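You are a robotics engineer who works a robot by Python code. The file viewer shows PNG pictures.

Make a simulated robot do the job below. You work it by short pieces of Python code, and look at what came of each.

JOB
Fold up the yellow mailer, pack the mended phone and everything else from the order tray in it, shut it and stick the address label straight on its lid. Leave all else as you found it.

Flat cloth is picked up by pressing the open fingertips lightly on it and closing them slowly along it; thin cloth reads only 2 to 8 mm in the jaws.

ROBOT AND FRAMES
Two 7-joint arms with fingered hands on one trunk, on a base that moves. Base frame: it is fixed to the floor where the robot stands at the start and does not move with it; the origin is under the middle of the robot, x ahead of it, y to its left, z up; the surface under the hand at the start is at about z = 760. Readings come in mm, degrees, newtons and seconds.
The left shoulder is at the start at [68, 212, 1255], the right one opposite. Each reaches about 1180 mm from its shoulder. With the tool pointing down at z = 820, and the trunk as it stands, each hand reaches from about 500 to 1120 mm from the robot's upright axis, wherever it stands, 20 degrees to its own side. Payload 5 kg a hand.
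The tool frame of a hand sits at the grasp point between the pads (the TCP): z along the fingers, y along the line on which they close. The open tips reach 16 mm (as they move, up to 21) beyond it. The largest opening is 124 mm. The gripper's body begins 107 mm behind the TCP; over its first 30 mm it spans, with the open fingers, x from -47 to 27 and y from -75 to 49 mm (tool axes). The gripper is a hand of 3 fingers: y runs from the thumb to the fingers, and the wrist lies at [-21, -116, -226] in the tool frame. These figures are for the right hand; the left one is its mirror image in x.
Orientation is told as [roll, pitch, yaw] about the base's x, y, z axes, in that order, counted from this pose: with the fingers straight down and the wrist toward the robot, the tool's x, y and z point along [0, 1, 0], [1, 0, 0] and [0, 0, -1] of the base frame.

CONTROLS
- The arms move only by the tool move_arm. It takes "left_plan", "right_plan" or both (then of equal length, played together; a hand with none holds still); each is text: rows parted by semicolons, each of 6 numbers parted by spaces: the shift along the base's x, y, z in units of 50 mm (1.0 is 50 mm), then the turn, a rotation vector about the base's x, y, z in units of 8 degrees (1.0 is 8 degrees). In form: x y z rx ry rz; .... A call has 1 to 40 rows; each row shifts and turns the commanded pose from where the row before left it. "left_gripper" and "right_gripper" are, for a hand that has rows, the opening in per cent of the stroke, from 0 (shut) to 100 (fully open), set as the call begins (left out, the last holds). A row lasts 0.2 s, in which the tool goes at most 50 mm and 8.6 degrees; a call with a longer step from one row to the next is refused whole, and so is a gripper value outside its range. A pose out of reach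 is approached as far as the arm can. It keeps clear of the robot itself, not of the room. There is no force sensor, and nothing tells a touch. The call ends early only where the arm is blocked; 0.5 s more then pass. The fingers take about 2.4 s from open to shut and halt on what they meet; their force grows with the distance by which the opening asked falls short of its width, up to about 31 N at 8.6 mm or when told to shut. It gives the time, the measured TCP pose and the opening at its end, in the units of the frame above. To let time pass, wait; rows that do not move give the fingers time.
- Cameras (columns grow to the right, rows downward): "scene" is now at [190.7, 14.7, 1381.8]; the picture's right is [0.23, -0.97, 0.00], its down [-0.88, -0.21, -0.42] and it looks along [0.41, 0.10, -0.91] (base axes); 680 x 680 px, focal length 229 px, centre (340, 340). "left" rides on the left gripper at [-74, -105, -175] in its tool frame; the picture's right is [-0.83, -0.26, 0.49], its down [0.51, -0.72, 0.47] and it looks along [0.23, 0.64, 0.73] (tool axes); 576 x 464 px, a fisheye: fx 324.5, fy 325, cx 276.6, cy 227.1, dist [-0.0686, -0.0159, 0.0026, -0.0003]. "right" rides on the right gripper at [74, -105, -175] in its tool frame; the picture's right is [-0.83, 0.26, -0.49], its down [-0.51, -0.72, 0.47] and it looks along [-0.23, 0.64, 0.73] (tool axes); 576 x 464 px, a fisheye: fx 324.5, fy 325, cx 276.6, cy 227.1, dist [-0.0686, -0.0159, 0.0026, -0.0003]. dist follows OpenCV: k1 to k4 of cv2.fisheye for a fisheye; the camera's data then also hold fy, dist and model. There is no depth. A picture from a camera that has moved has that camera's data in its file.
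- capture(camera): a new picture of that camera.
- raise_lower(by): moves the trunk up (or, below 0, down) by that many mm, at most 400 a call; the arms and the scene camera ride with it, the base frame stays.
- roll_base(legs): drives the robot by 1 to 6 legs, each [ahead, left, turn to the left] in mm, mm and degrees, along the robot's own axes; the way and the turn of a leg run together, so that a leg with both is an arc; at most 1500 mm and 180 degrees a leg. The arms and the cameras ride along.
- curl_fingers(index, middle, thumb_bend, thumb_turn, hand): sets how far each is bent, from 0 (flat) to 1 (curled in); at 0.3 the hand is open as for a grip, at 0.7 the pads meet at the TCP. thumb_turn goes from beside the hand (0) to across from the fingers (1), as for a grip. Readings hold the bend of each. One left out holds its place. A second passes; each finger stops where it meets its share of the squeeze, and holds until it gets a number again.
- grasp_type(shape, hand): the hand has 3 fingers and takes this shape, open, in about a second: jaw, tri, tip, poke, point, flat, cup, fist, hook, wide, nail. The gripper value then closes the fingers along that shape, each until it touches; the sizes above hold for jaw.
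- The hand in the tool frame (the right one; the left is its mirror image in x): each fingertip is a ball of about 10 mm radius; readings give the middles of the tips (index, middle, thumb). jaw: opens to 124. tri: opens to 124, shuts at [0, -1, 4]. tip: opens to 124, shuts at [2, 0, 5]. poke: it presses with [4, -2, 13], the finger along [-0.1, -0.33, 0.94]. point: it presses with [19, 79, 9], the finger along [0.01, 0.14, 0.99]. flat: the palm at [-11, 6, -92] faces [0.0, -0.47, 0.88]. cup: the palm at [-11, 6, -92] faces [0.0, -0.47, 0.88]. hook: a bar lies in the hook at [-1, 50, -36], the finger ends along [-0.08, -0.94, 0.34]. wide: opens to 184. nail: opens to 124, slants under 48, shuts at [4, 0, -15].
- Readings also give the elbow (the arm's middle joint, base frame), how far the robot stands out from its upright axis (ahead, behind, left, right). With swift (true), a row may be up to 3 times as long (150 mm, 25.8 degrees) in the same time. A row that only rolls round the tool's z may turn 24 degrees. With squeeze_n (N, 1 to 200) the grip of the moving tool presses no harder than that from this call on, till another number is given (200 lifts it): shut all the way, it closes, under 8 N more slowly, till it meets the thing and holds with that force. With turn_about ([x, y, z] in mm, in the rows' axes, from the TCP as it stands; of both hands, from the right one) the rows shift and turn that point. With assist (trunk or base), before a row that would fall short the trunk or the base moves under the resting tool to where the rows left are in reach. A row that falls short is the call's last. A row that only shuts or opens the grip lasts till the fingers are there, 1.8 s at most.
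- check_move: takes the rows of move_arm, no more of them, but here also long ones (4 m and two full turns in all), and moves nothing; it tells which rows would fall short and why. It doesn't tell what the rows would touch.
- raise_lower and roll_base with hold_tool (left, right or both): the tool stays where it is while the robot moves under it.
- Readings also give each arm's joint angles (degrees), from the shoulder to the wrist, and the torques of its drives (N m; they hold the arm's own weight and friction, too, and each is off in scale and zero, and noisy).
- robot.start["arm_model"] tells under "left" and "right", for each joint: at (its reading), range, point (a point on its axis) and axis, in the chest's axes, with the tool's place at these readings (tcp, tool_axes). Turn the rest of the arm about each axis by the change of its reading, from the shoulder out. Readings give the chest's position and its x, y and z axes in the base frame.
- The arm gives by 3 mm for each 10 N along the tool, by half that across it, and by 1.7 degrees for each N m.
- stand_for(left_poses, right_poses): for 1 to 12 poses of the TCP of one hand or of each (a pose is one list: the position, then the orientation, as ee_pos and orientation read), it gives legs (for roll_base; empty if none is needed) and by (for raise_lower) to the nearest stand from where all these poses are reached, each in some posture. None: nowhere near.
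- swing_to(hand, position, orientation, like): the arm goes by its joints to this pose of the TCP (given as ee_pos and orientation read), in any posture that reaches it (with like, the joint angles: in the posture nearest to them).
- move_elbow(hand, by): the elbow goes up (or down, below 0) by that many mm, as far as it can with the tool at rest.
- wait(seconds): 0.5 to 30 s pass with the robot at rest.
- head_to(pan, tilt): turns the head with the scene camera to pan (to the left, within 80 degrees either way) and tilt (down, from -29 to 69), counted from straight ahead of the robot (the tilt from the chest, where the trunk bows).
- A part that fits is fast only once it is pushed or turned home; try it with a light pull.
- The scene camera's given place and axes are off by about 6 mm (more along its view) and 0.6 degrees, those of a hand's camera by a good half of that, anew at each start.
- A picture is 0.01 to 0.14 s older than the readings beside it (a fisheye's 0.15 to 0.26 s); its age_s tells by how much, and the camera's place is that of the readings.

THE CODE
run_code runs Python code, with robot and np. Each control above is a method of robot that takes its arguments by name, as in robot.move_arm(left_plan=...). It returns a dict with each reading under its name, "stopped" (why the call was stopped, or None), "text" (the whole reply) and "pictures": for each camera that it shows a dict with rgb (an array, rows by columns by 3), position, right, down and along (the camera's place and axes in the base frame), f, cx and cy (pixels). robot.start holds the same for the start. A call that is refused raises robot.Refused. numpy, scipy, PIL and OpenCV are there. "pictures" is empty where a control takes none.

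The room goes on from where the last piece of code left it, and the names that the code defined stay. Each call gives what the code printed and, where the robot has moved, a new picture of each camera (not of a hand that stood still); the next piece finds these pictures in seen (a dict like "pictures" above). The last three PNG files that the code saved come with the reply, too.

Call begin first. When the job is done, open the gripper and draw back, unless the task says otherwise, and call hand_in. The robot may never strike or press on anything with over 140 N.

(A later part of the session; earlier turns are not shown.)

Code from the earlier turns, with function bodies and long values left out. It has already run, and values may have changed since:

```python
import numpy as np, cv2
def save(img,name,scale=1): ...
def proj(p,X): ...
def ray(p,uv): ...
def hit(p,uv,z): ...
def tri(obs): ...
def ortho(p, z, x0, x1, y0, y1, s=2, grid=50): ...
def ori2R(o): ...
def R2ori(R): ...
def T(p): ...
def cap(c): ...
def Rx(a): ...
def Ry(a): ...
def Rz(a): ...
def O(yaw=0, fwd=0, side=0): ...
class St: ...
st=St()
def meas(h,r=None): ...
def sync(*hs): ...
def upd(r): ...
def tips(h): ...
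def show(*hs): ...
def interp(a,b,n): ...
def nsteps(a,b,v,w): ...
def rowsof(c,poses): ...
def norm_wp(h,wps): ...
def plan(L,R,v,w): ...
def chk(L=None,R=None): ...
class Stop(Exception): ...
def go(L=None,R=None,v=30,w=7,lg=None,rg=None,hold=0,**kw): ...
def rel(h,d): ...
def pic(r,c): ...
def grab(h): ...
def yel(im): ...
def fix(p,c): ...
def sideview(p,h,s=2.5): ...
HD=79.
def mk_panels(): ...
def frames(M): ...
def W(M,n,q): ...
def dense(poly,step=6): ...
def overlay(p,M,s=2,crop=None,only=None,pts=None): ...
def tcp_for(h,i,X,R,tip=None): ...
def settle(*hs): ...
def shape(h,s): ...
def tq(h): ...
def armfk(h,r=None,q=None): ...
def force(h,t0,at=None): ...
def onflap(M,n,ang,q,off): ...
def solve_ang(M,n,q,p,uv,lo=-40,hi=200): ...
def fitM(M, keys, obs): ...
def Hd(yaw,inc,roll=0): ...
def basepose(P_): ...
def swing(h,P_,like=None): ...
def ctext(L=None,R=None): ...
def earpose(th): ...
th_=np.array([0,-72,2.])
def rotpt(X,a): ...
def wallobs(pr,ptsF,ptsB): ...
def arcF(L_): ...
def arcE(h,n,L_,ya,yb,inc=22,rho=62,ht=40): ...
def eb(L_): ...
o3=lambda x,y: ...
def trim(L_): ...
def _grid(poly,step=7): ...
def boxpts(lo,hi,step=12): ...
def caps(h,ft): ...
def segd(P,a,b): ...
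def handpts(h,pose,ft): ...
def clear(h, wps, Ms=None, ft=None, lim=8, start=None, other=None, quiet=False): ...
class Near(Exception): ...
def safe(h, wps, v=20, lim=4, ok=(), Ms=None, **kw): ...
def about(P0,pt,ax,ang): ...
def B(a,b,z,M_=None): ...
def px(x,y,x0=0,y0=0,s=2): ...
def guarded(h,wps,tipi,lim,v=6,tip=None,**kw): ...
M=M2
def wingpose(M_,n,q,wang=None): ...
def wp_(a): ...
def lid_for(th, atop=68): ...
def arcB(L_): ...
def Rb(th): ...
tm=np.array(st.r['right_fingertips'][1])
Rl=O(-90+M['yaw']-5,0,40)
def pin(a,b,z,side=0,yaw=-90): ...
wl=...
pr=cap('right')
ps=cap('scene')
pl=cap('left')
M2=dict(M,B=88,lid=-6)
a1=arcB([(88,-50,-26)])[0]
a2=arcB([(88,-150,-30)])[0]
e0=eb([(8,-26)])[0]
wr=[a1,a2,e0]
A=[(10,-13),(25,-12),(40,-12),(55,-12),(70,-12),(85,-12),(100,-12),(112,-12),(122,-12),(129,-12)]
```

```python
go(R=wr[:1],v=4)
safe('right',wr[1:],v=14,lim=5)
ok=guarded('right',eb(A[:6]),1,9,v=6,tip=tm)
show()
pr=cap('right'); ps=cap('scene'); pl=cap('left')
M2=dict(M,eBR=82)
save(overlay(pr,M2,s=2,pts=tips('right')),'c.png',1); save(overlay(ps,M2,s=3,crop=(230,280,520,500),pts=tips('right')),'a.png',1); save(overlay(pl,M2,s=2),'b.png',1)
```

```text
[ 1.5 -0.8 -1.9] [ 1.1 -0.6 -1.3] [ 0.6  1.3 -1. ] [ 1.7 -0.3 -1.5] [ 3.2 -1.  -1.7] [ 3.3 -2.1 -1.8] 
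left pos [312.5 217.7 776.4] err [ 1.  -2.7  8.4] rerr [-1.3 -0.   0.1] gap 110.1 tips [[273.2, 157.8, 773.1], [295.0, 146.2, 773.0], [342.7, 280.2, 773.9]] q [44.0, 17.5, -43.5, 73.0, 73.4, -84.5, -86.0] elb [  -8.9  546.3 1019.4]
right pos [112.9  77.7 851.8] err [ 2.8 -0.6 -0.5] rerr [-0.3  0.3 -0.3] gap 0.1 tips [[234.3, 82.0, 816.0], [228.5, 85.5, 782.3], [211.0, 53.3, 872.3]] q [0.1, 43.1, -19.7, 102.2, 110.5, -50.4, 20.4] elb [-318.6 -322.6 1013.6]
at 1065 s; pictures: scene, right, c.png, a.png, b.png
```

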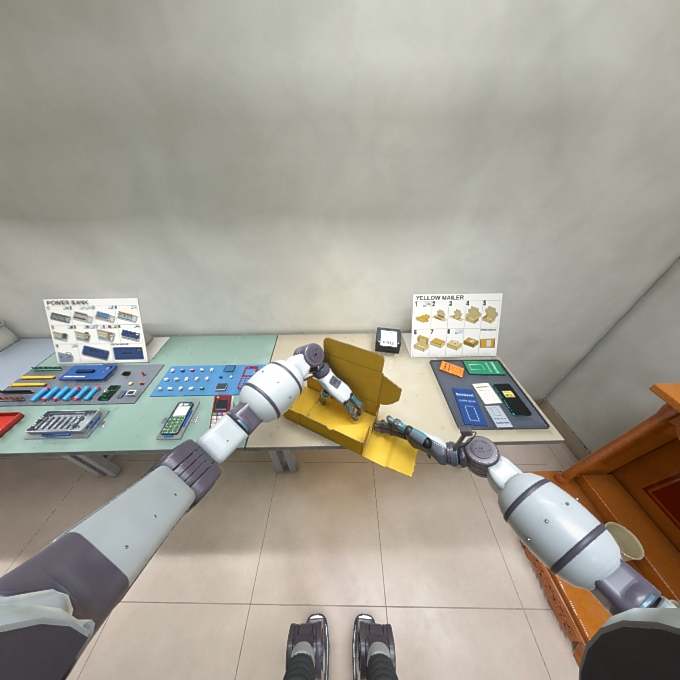

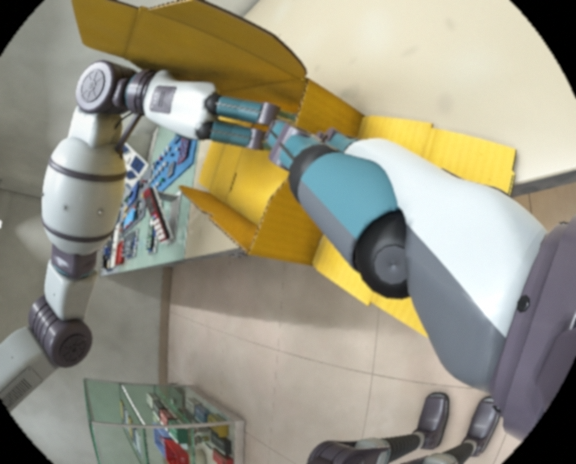

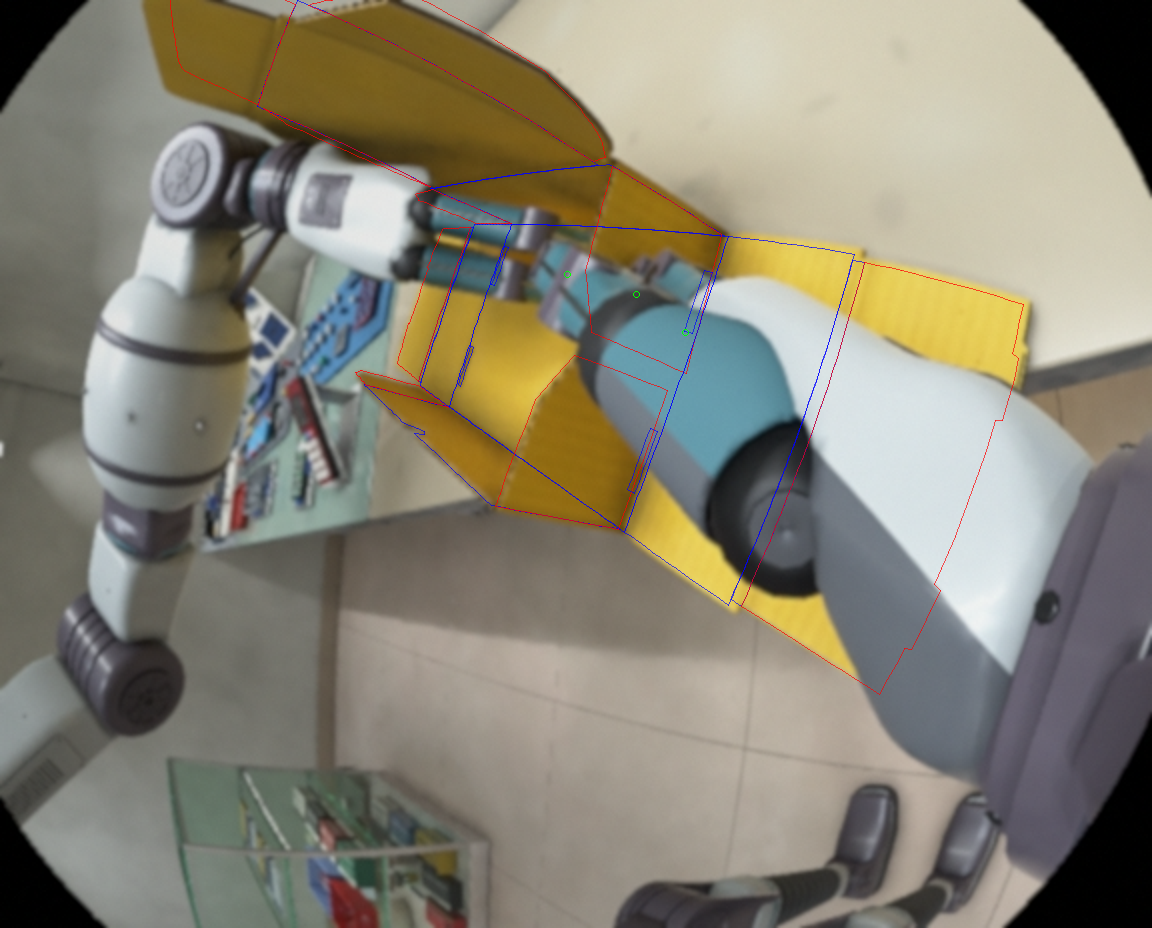

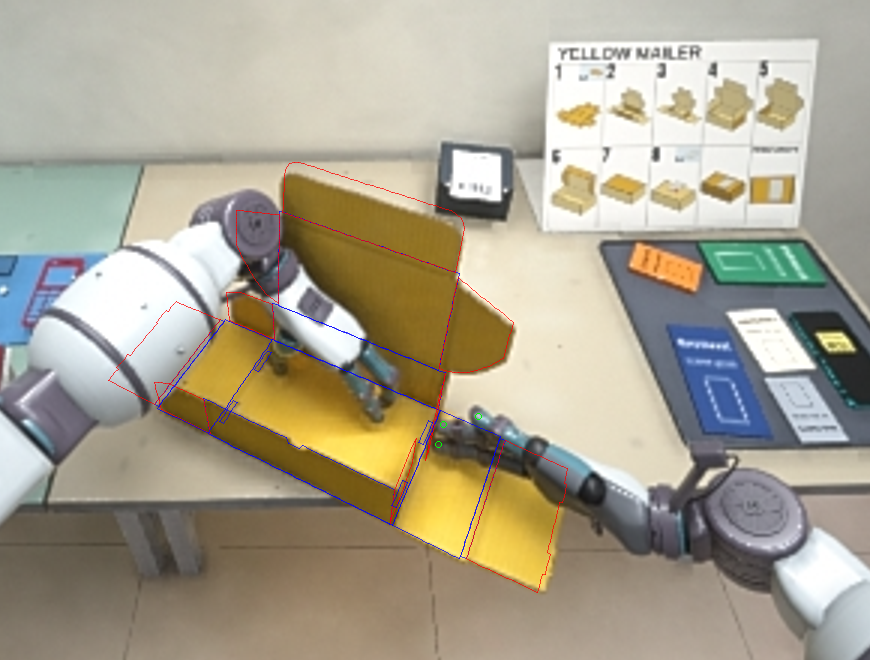

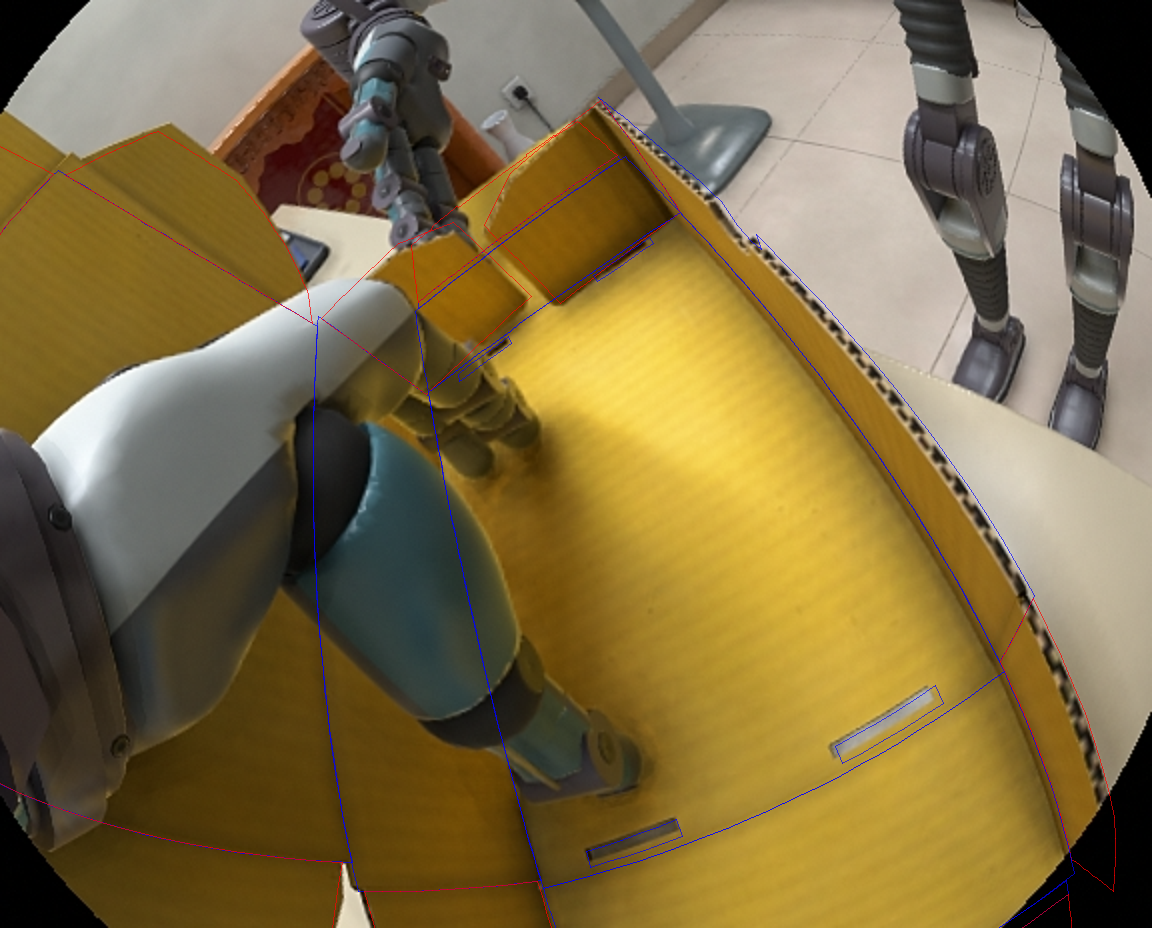

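```python
ok=guarded('right',eb([(100,-12),(112,-12),(121,-12),(127,-12)]),1,9,v=5,tip=tm)
upd(robot.wait(seconds=1.5))
pl1=cap('left')
go(R=eb([(115,-12),(100,-12),(88,-13),(85,-24)]),v=3)
show()
pr=cap('right'); ps=cap('scene'); pl=cap('left')
M2=dict(M,eBR=92)
save(overlay(pr,M2,s=2,pts=tips('right')),'c.png',1); save(overlay(pl1,dict(M,eBR=122),s=2),'a.png',1); save(overlay(pl,M2,s=2),'b.png',1)
```

```text
[ 1.3  1.4 -1.6] [ 2.1  1.  -2.4] [ 1.4 -0.1 -1.9] [ 1.7 -0.7 -2.9] 
left pos [312.3 217.8 775.7] err [ 0.8 -2.6  7.7] rerr [-1.1  0.2  0.2] gap 110.2 tips [[273.1, 157.8, 772.5], [295.6, 145.8, 772.6], [341.9, 280.8, 772.6]] q [44.0, 17.5, -43.6, 73.1, 73.2, -84.4, -85.8] elb [ -10.1  546.2 1015.6]
right pos [110.   67.7 852.4] err [4.3 0.6 0.1] rerr [-0.4 -0.3 -0.2] gap 0.0 tips [[223.4, 77.7, 819.2], [225.3, 75.1, 784.9], [207.9, 43.4, 873.9]] q [-1.0, 43.4, -18.3, 102.3, 111.0, -51.1, 19.4] elb [-325.7 -318.9 1020. ]
at 1080 s; pictures: scene, right, c.png, a.png, b.png
```

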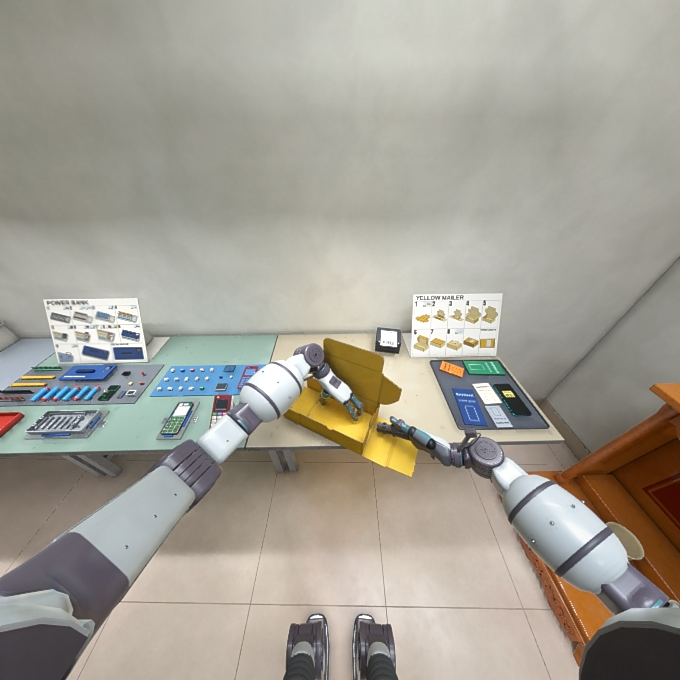

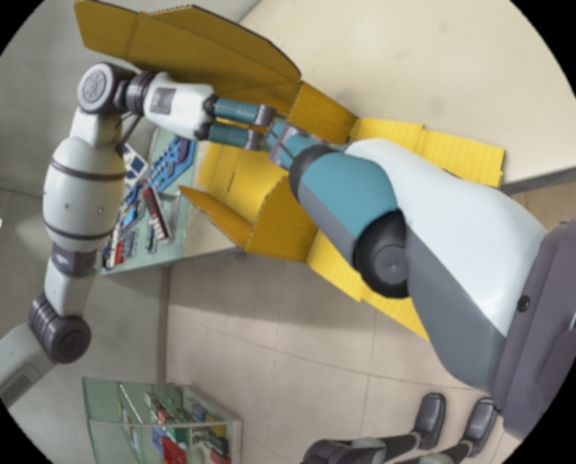

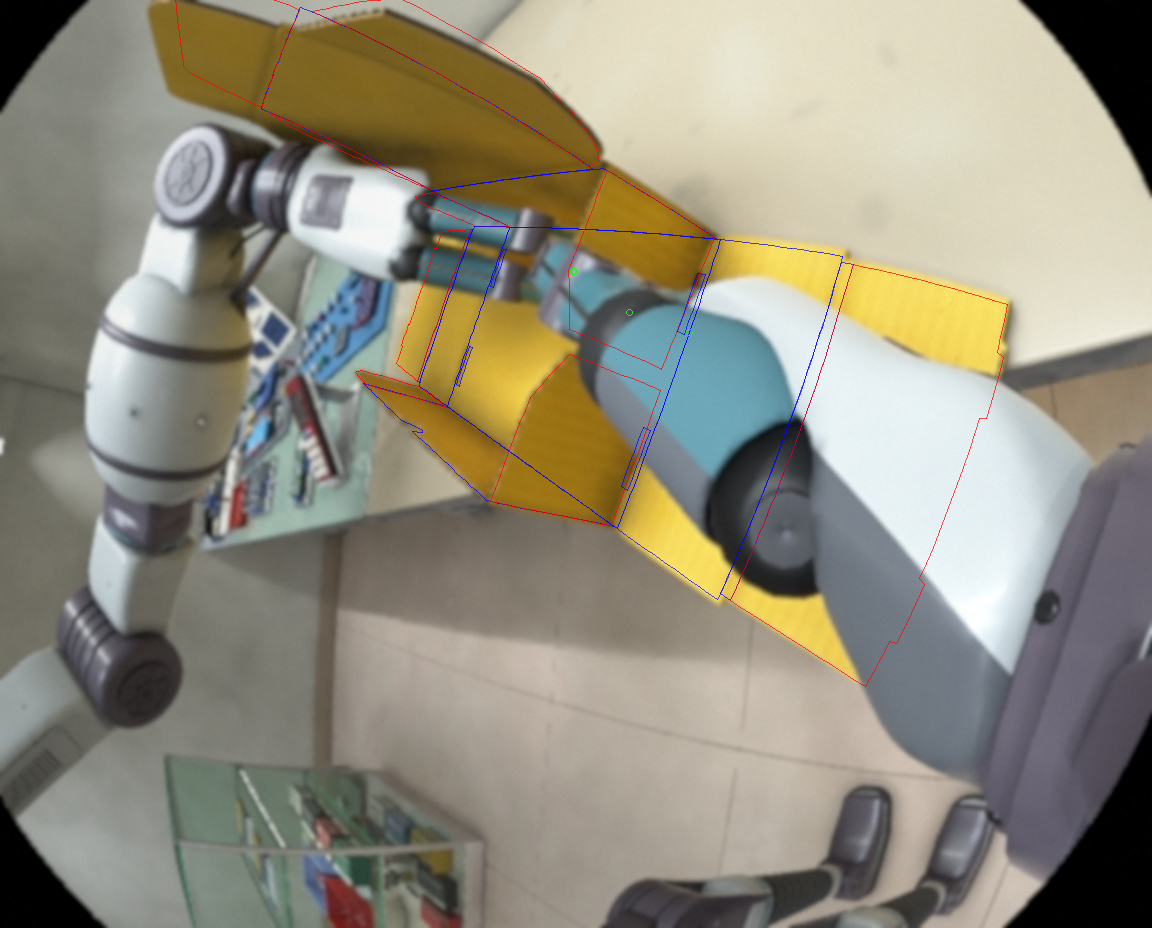

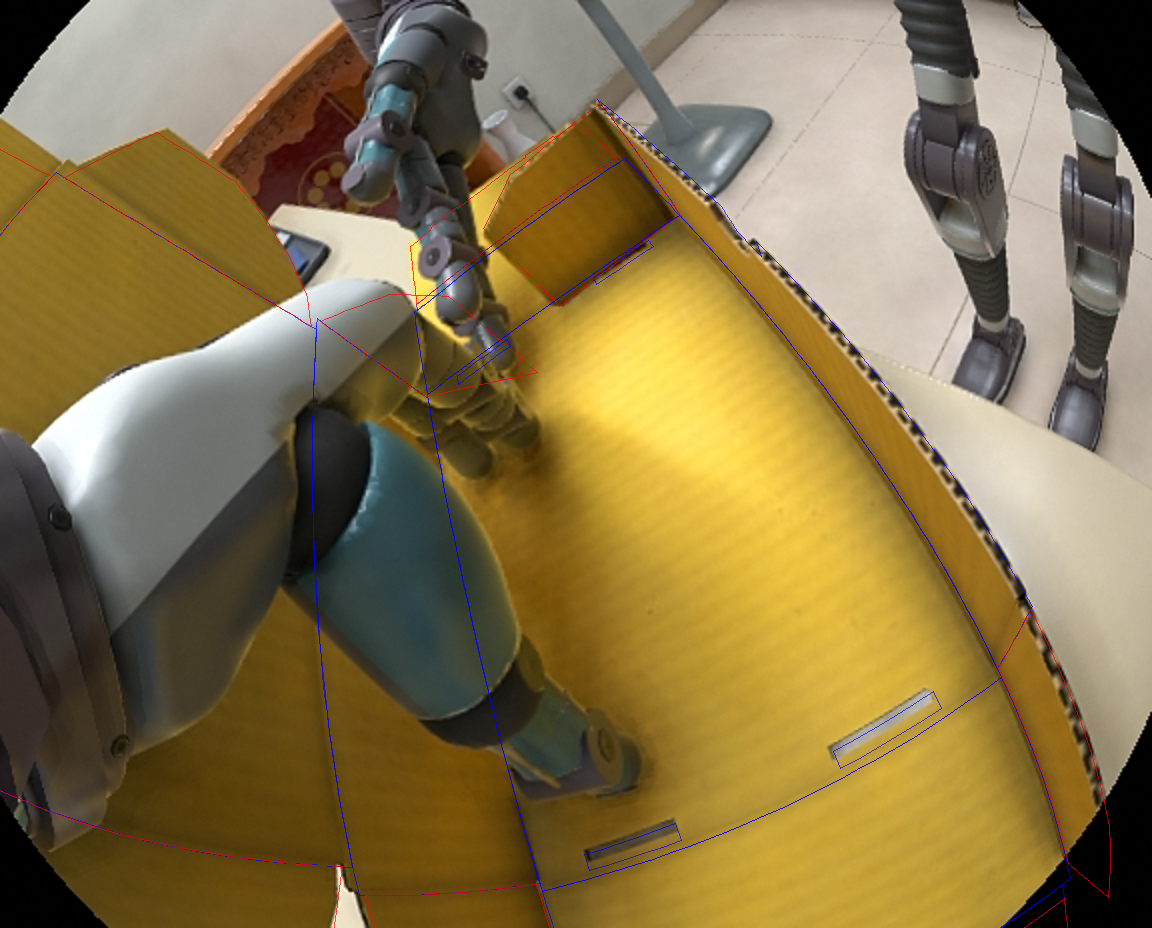

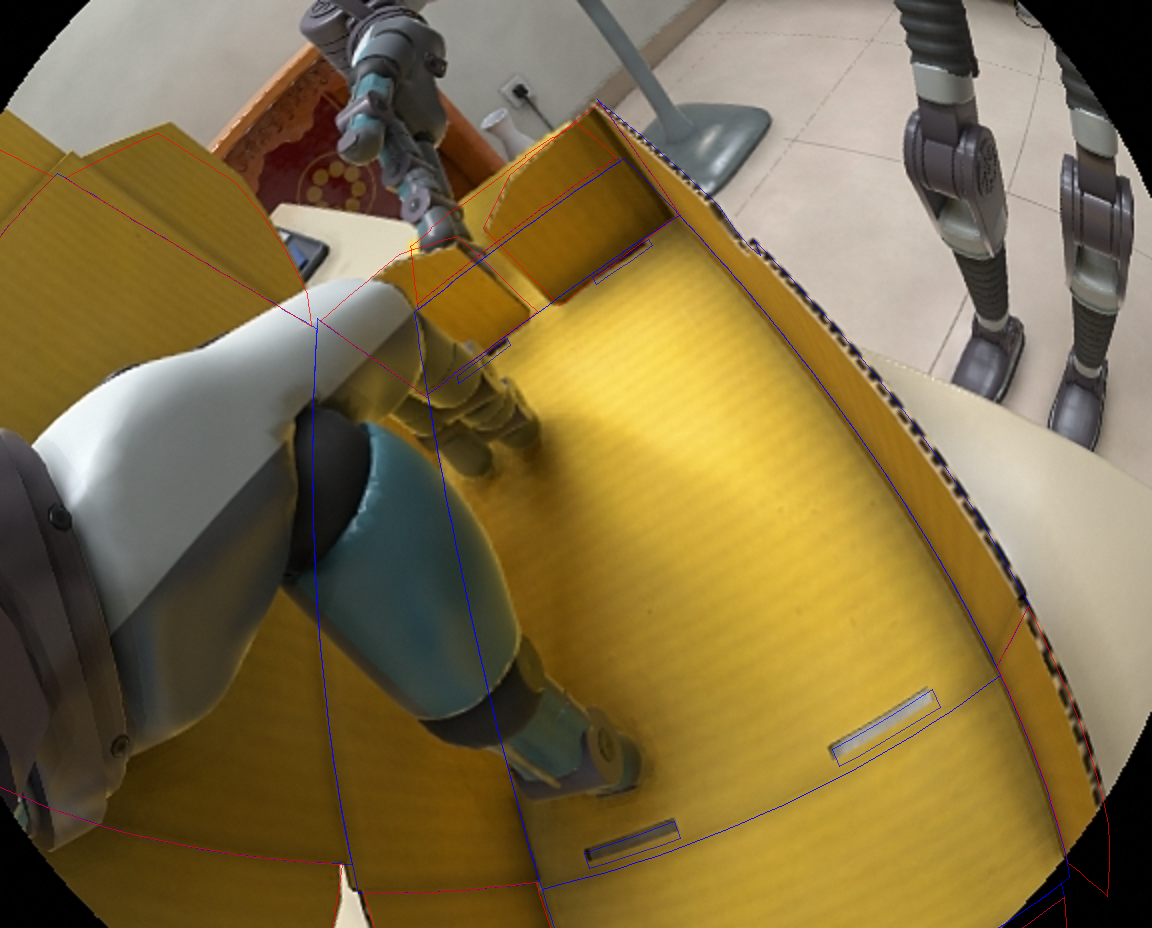

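```python
M.update(eBR=95,B=88.5,lid=-3,F=92.5)
Rt=Hd(88+M['yaw'],40,90)
def ft_(ang,off): return tcp_for('right',1,onflap(M,'F',ang,(-HD-64,-62),off),Rt,tm)
w1=(st.cmd['right'][0]+Rz(M['yaw'])@[0,-25,10],st.cmd['right'][1])
w2=tcp_for('right',1,B(-10,-175,875),Rt,tm)
w3=tcp_for('right',1,B(-48,-70,868),Rt,tm)
w4=ft_(92.5,24)
wr=[w1,w2,w3,w4]
clear('right',wr,lim=15)
safe('right',wr,v=16,lim=4)
ok=guarded('right',[ft_(92.5,13),ft_(88,11.5),ft_(86,11.5)],1,6,v=3,tip=tm)
pl1=cap('left')
go(R=ft_(90,22),v=4,hold=1)
pl=cap('left'); pr=cap('right')
M2=dict(M,F=87)
save(overlay(pl1,M2,s=2,pts=tips('right')),'a.png',1); save(overlay(pl,M2,s=2),'b.png',1); save(overlay(pr,M2,s=2),'c.png',1)
```

```text
right near: {'SR/tip1': (15, 0), 'F/tip1': (13, 3), 'F/tip0': (13, 3)}
[ 2.9 -1.5  1.3] [ 4.3 -0.6 -0.1] [ 4.1 -0.5 -0.9]
at 1091 s; pictures: scene, right, a.png, b.png, c.png
```

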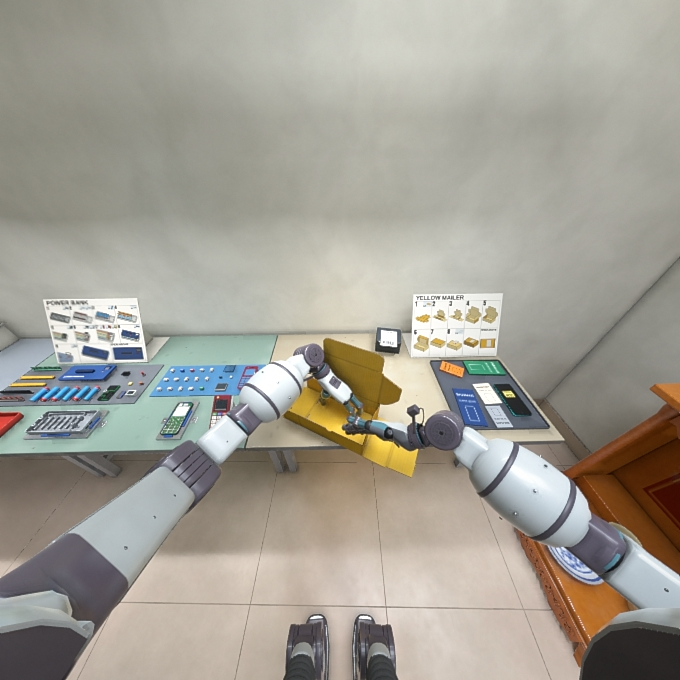

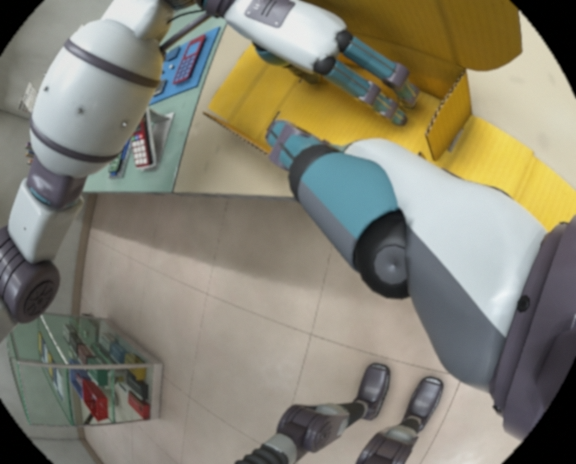

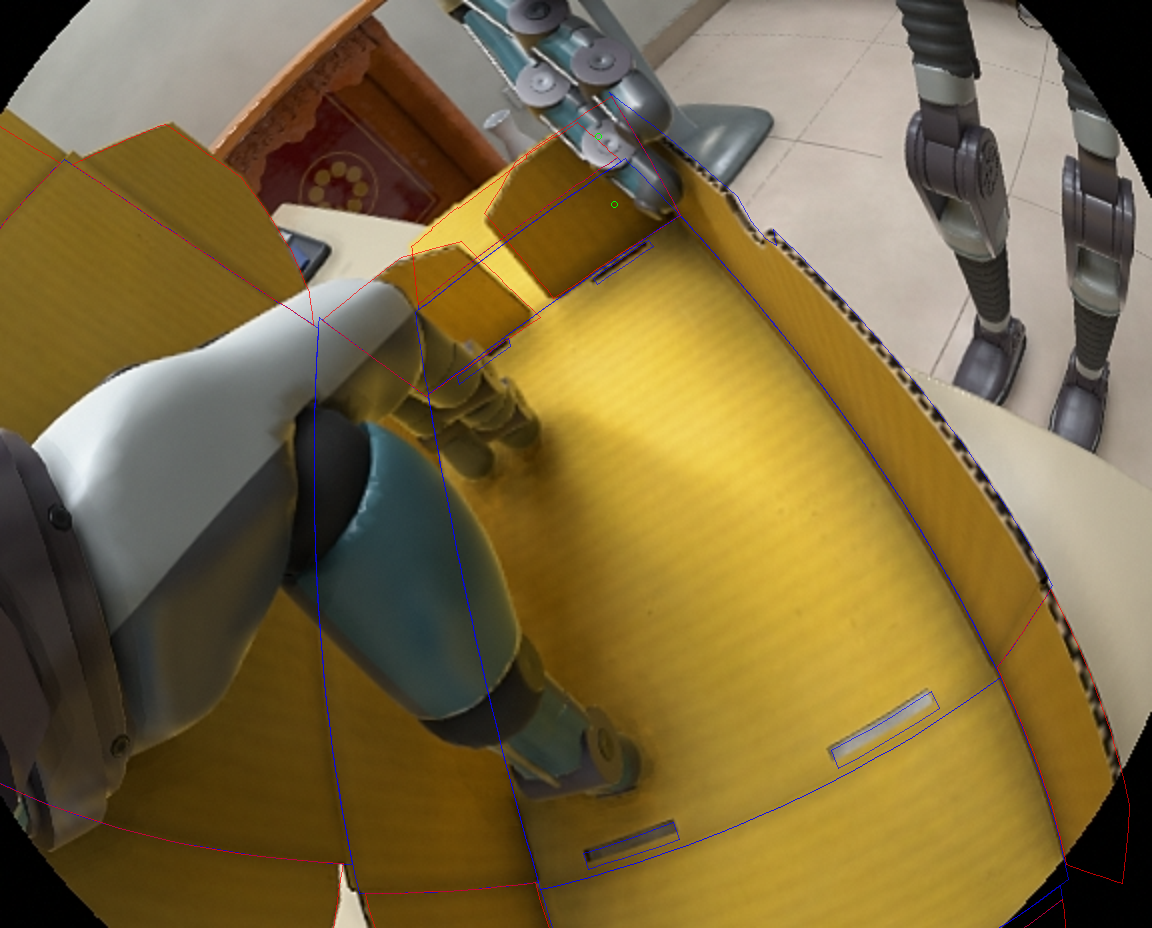

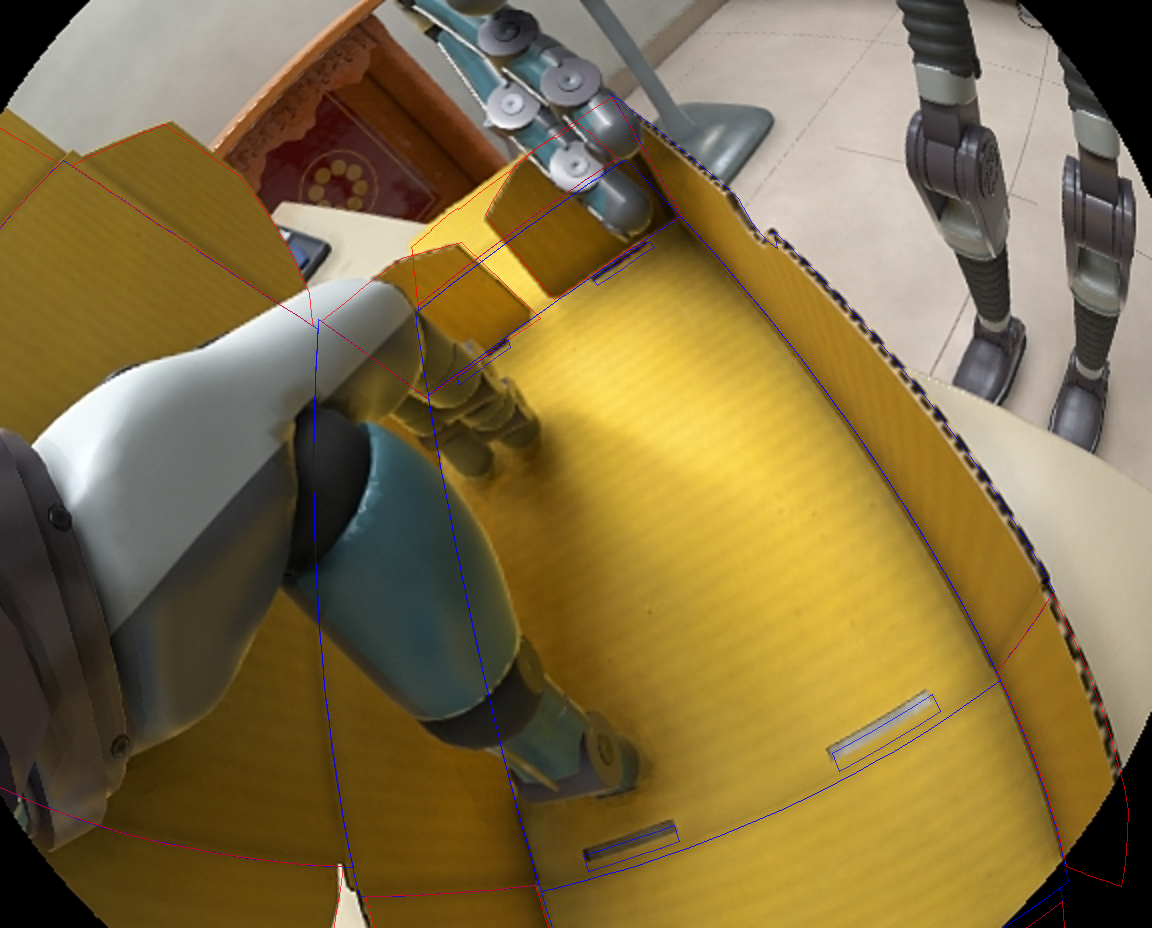

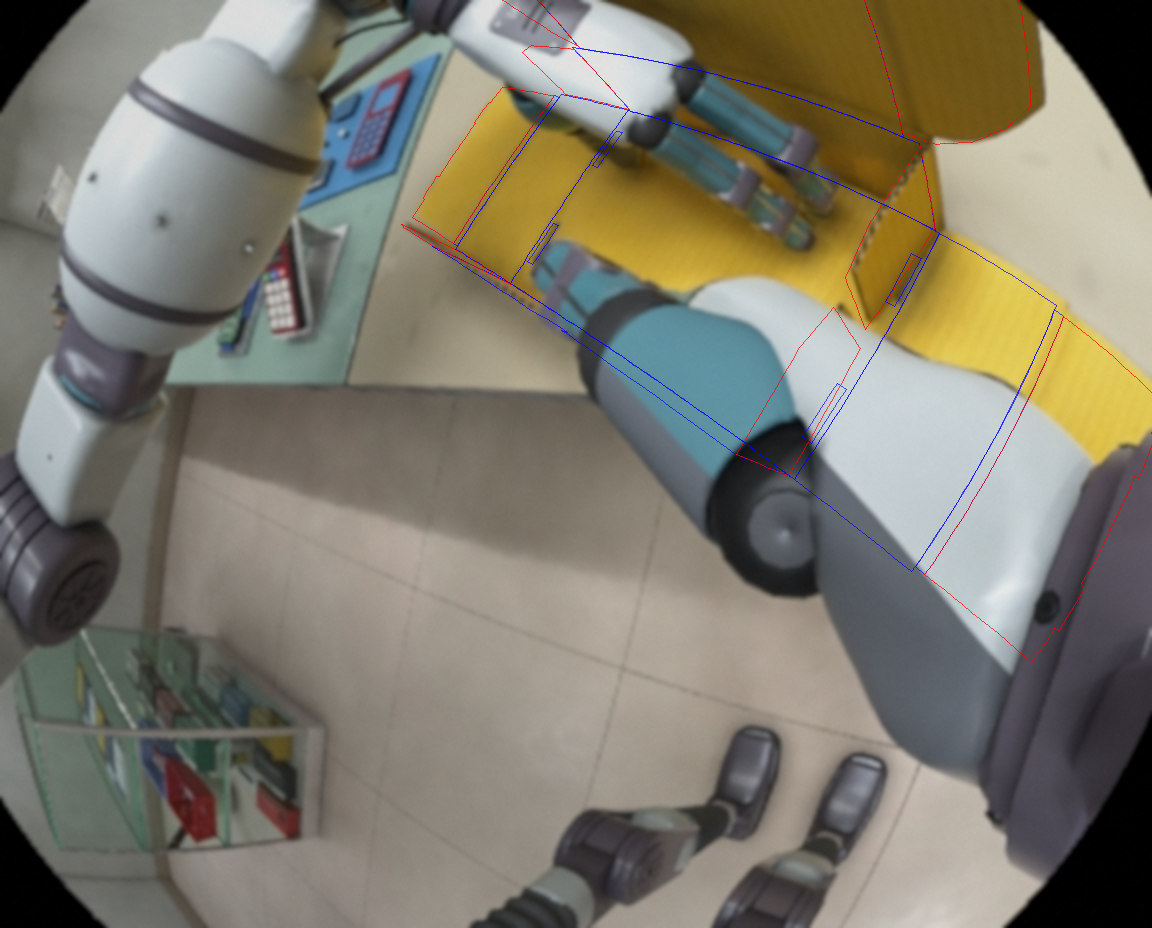

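```python
M.update(F=87.5)
safe('right',[w3,w2,tcp_for('right',1,B(-30,-300,880),Hd(90+M['yaw'],25,60),tm)],v=20,lim=4)
go(L=[pin(36,20,772,12),pin(35,20,786,12)],v=4,w=1.5,hold=1)
ps=cap('scene'); pl=cap('left'); pr=cap('right')
save(overlay(ps,M,s=3,crop=(230,280,520,500)),'a.png',1); save(overlay(pl,M,s=2),'b.png',1); save(overlay(pr,M,s=2),'c.png',1)
```

```text
at 1100 s; pictures: scene, right, left, a.png, b.png, c.png
```

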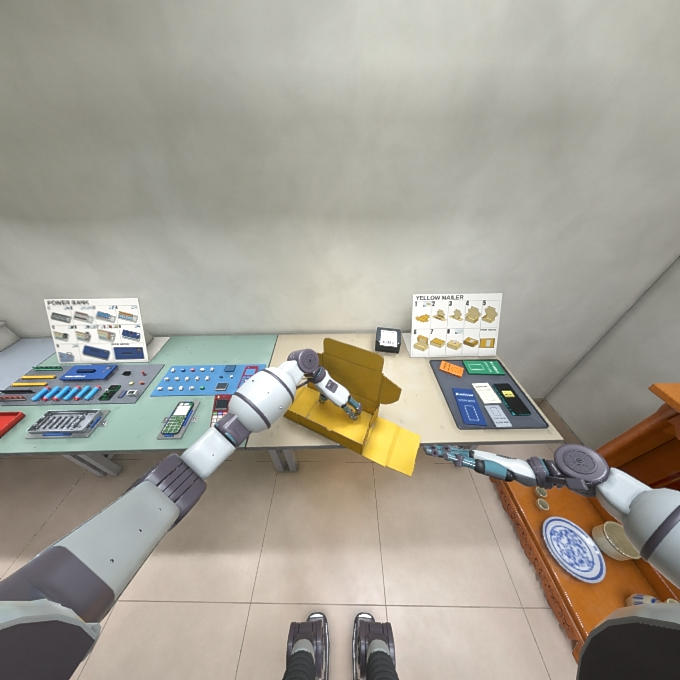

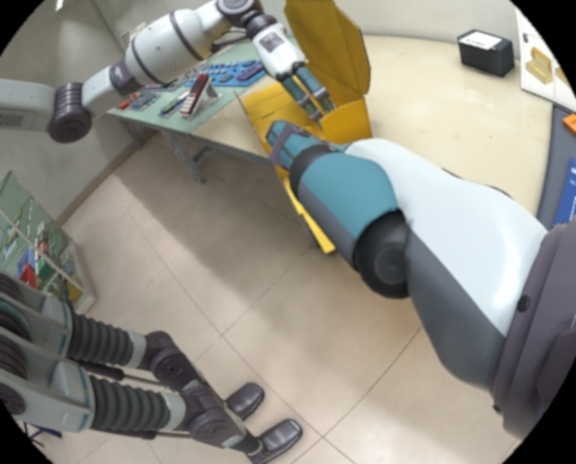

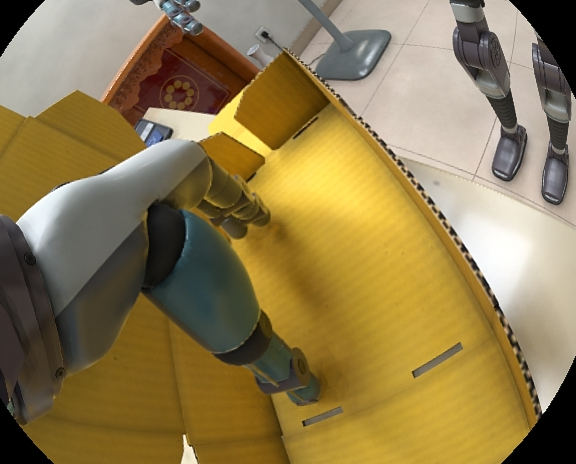

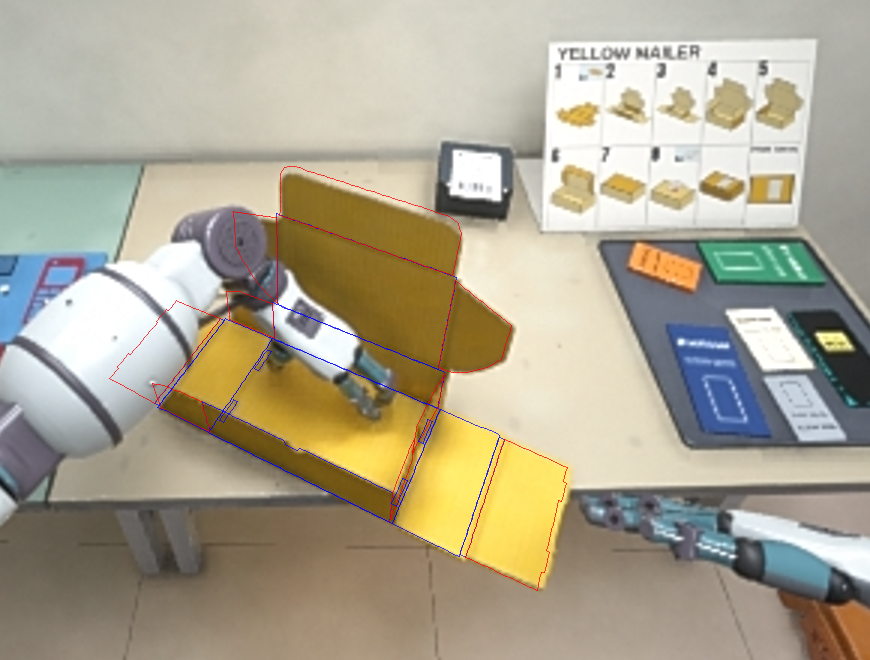

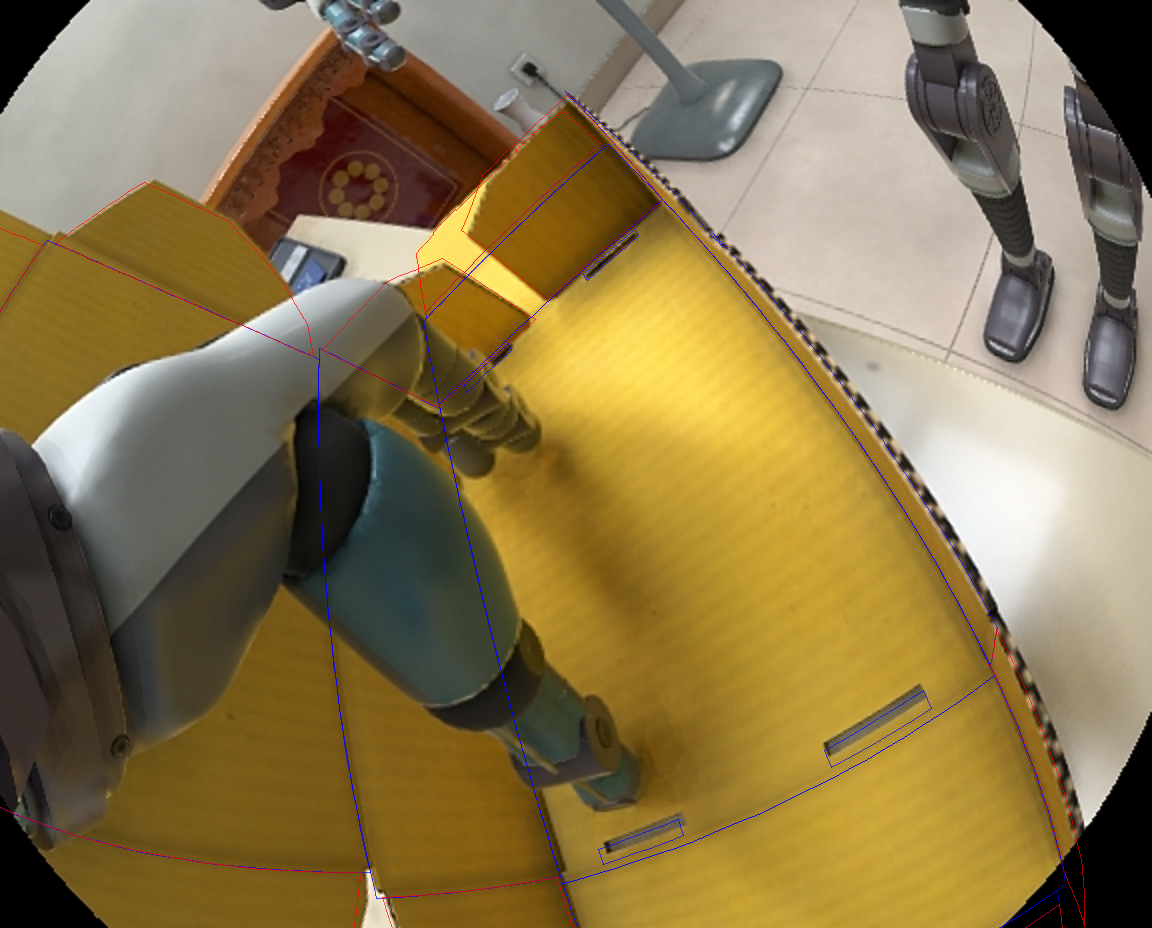

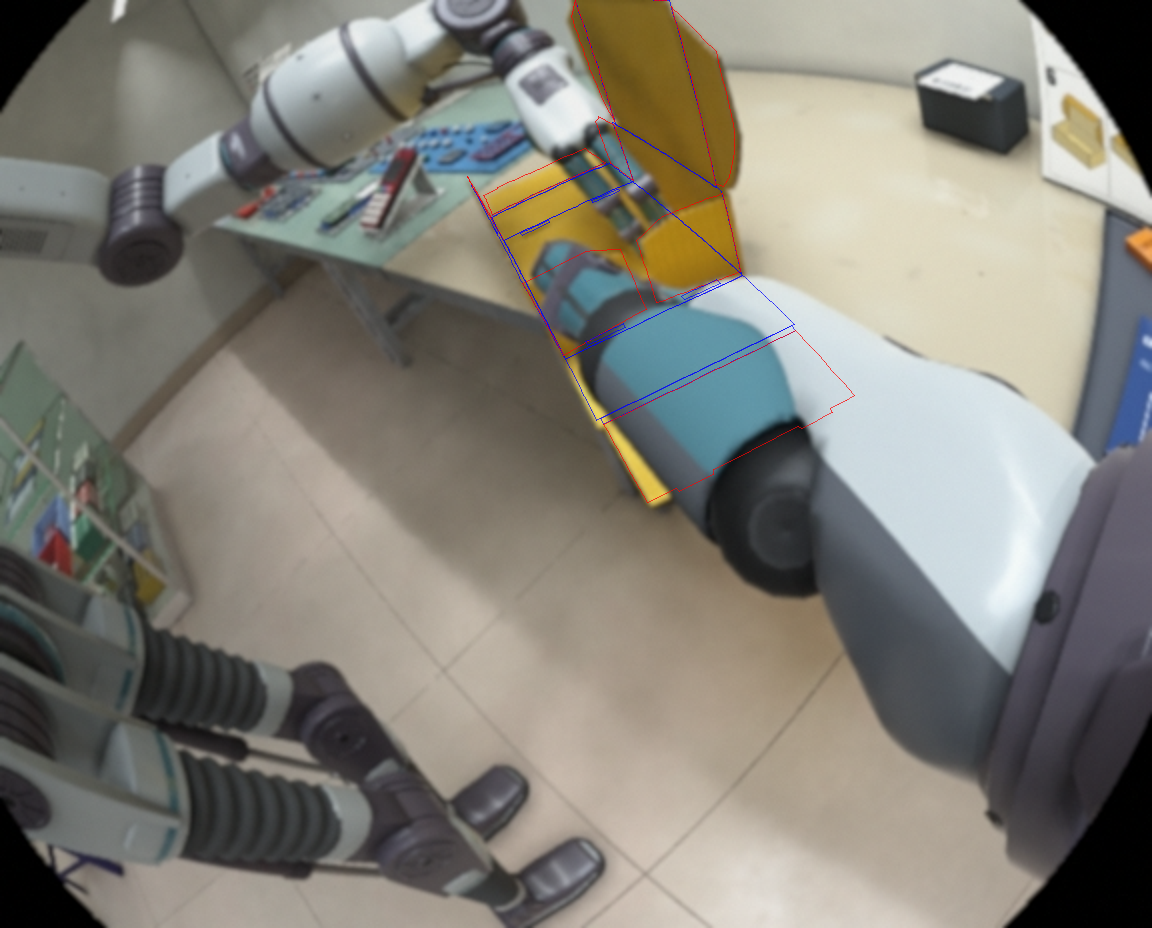

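```python
M.update(lid=-2.5,wR=9)
safe('left',[pin(33,95,788,8)],v=12,lim=2)
go(L=pin(33,95,768,3),v=3,w=1.5,hold=1)
def campose(h,X,R):
    c=np.array([74 if h=='right' else -74,-105,-175.]); return (np.array(X,float)-R@c,R)
Rv=O(75+M['yaw'],25,0)
wv=[campose('right',B(76,-520,1010),Rv)]
clear('right',wv,lim=20)
safe('right',wv,v=20,lim=10)
pr=cap('right'); show()
pts=[W(M,'base',(76,b,z)) for b in(-200,-180,-160,-140,-120) for z in range(60,240,10)]
uv=proj(pr,W(M,'base',(76,-160,120))).astype(int); print(uv)
save(overlay(pr,M,s=5,crop=(uv[0]-110,max(0,uv[1]-100),uv[0]+110,uv[1]+100)),'c.png',1)
```

```text
right near: {}
left pos [341.2 287.2 776.4] err [-0.2 -2.1  8.4] rerr [-1.4  0.1 -0.1] gap 113.1 tips [[302.8, 227.7, 773.2], [323.0, 215.8, 773.3], [373.3, 349.3, 772.4]] q [45.9, 20.5, -41.5, 67.9, 76.3, -86.7, -92.7] elb [  -0.2  568.4 1035.6]
right pos [ 275.2 -203.6  894.7] err [ 2.2 -0.9 -1.1] rerr [-0.3 -0.1 -0.5] gap 0.0 tips [[326.3, -122.8, 965.0], [358.3, -132.9, 972.2], [262.6, -140.8, 975.5]] q [5.4, 51.1, -1.1, 94.7, 103.4, -50.5, -64.2] elb [-284.4 -372.  1074.1]
[152 127]
at 1110 s; pictures: scene, right, left, c.png
```

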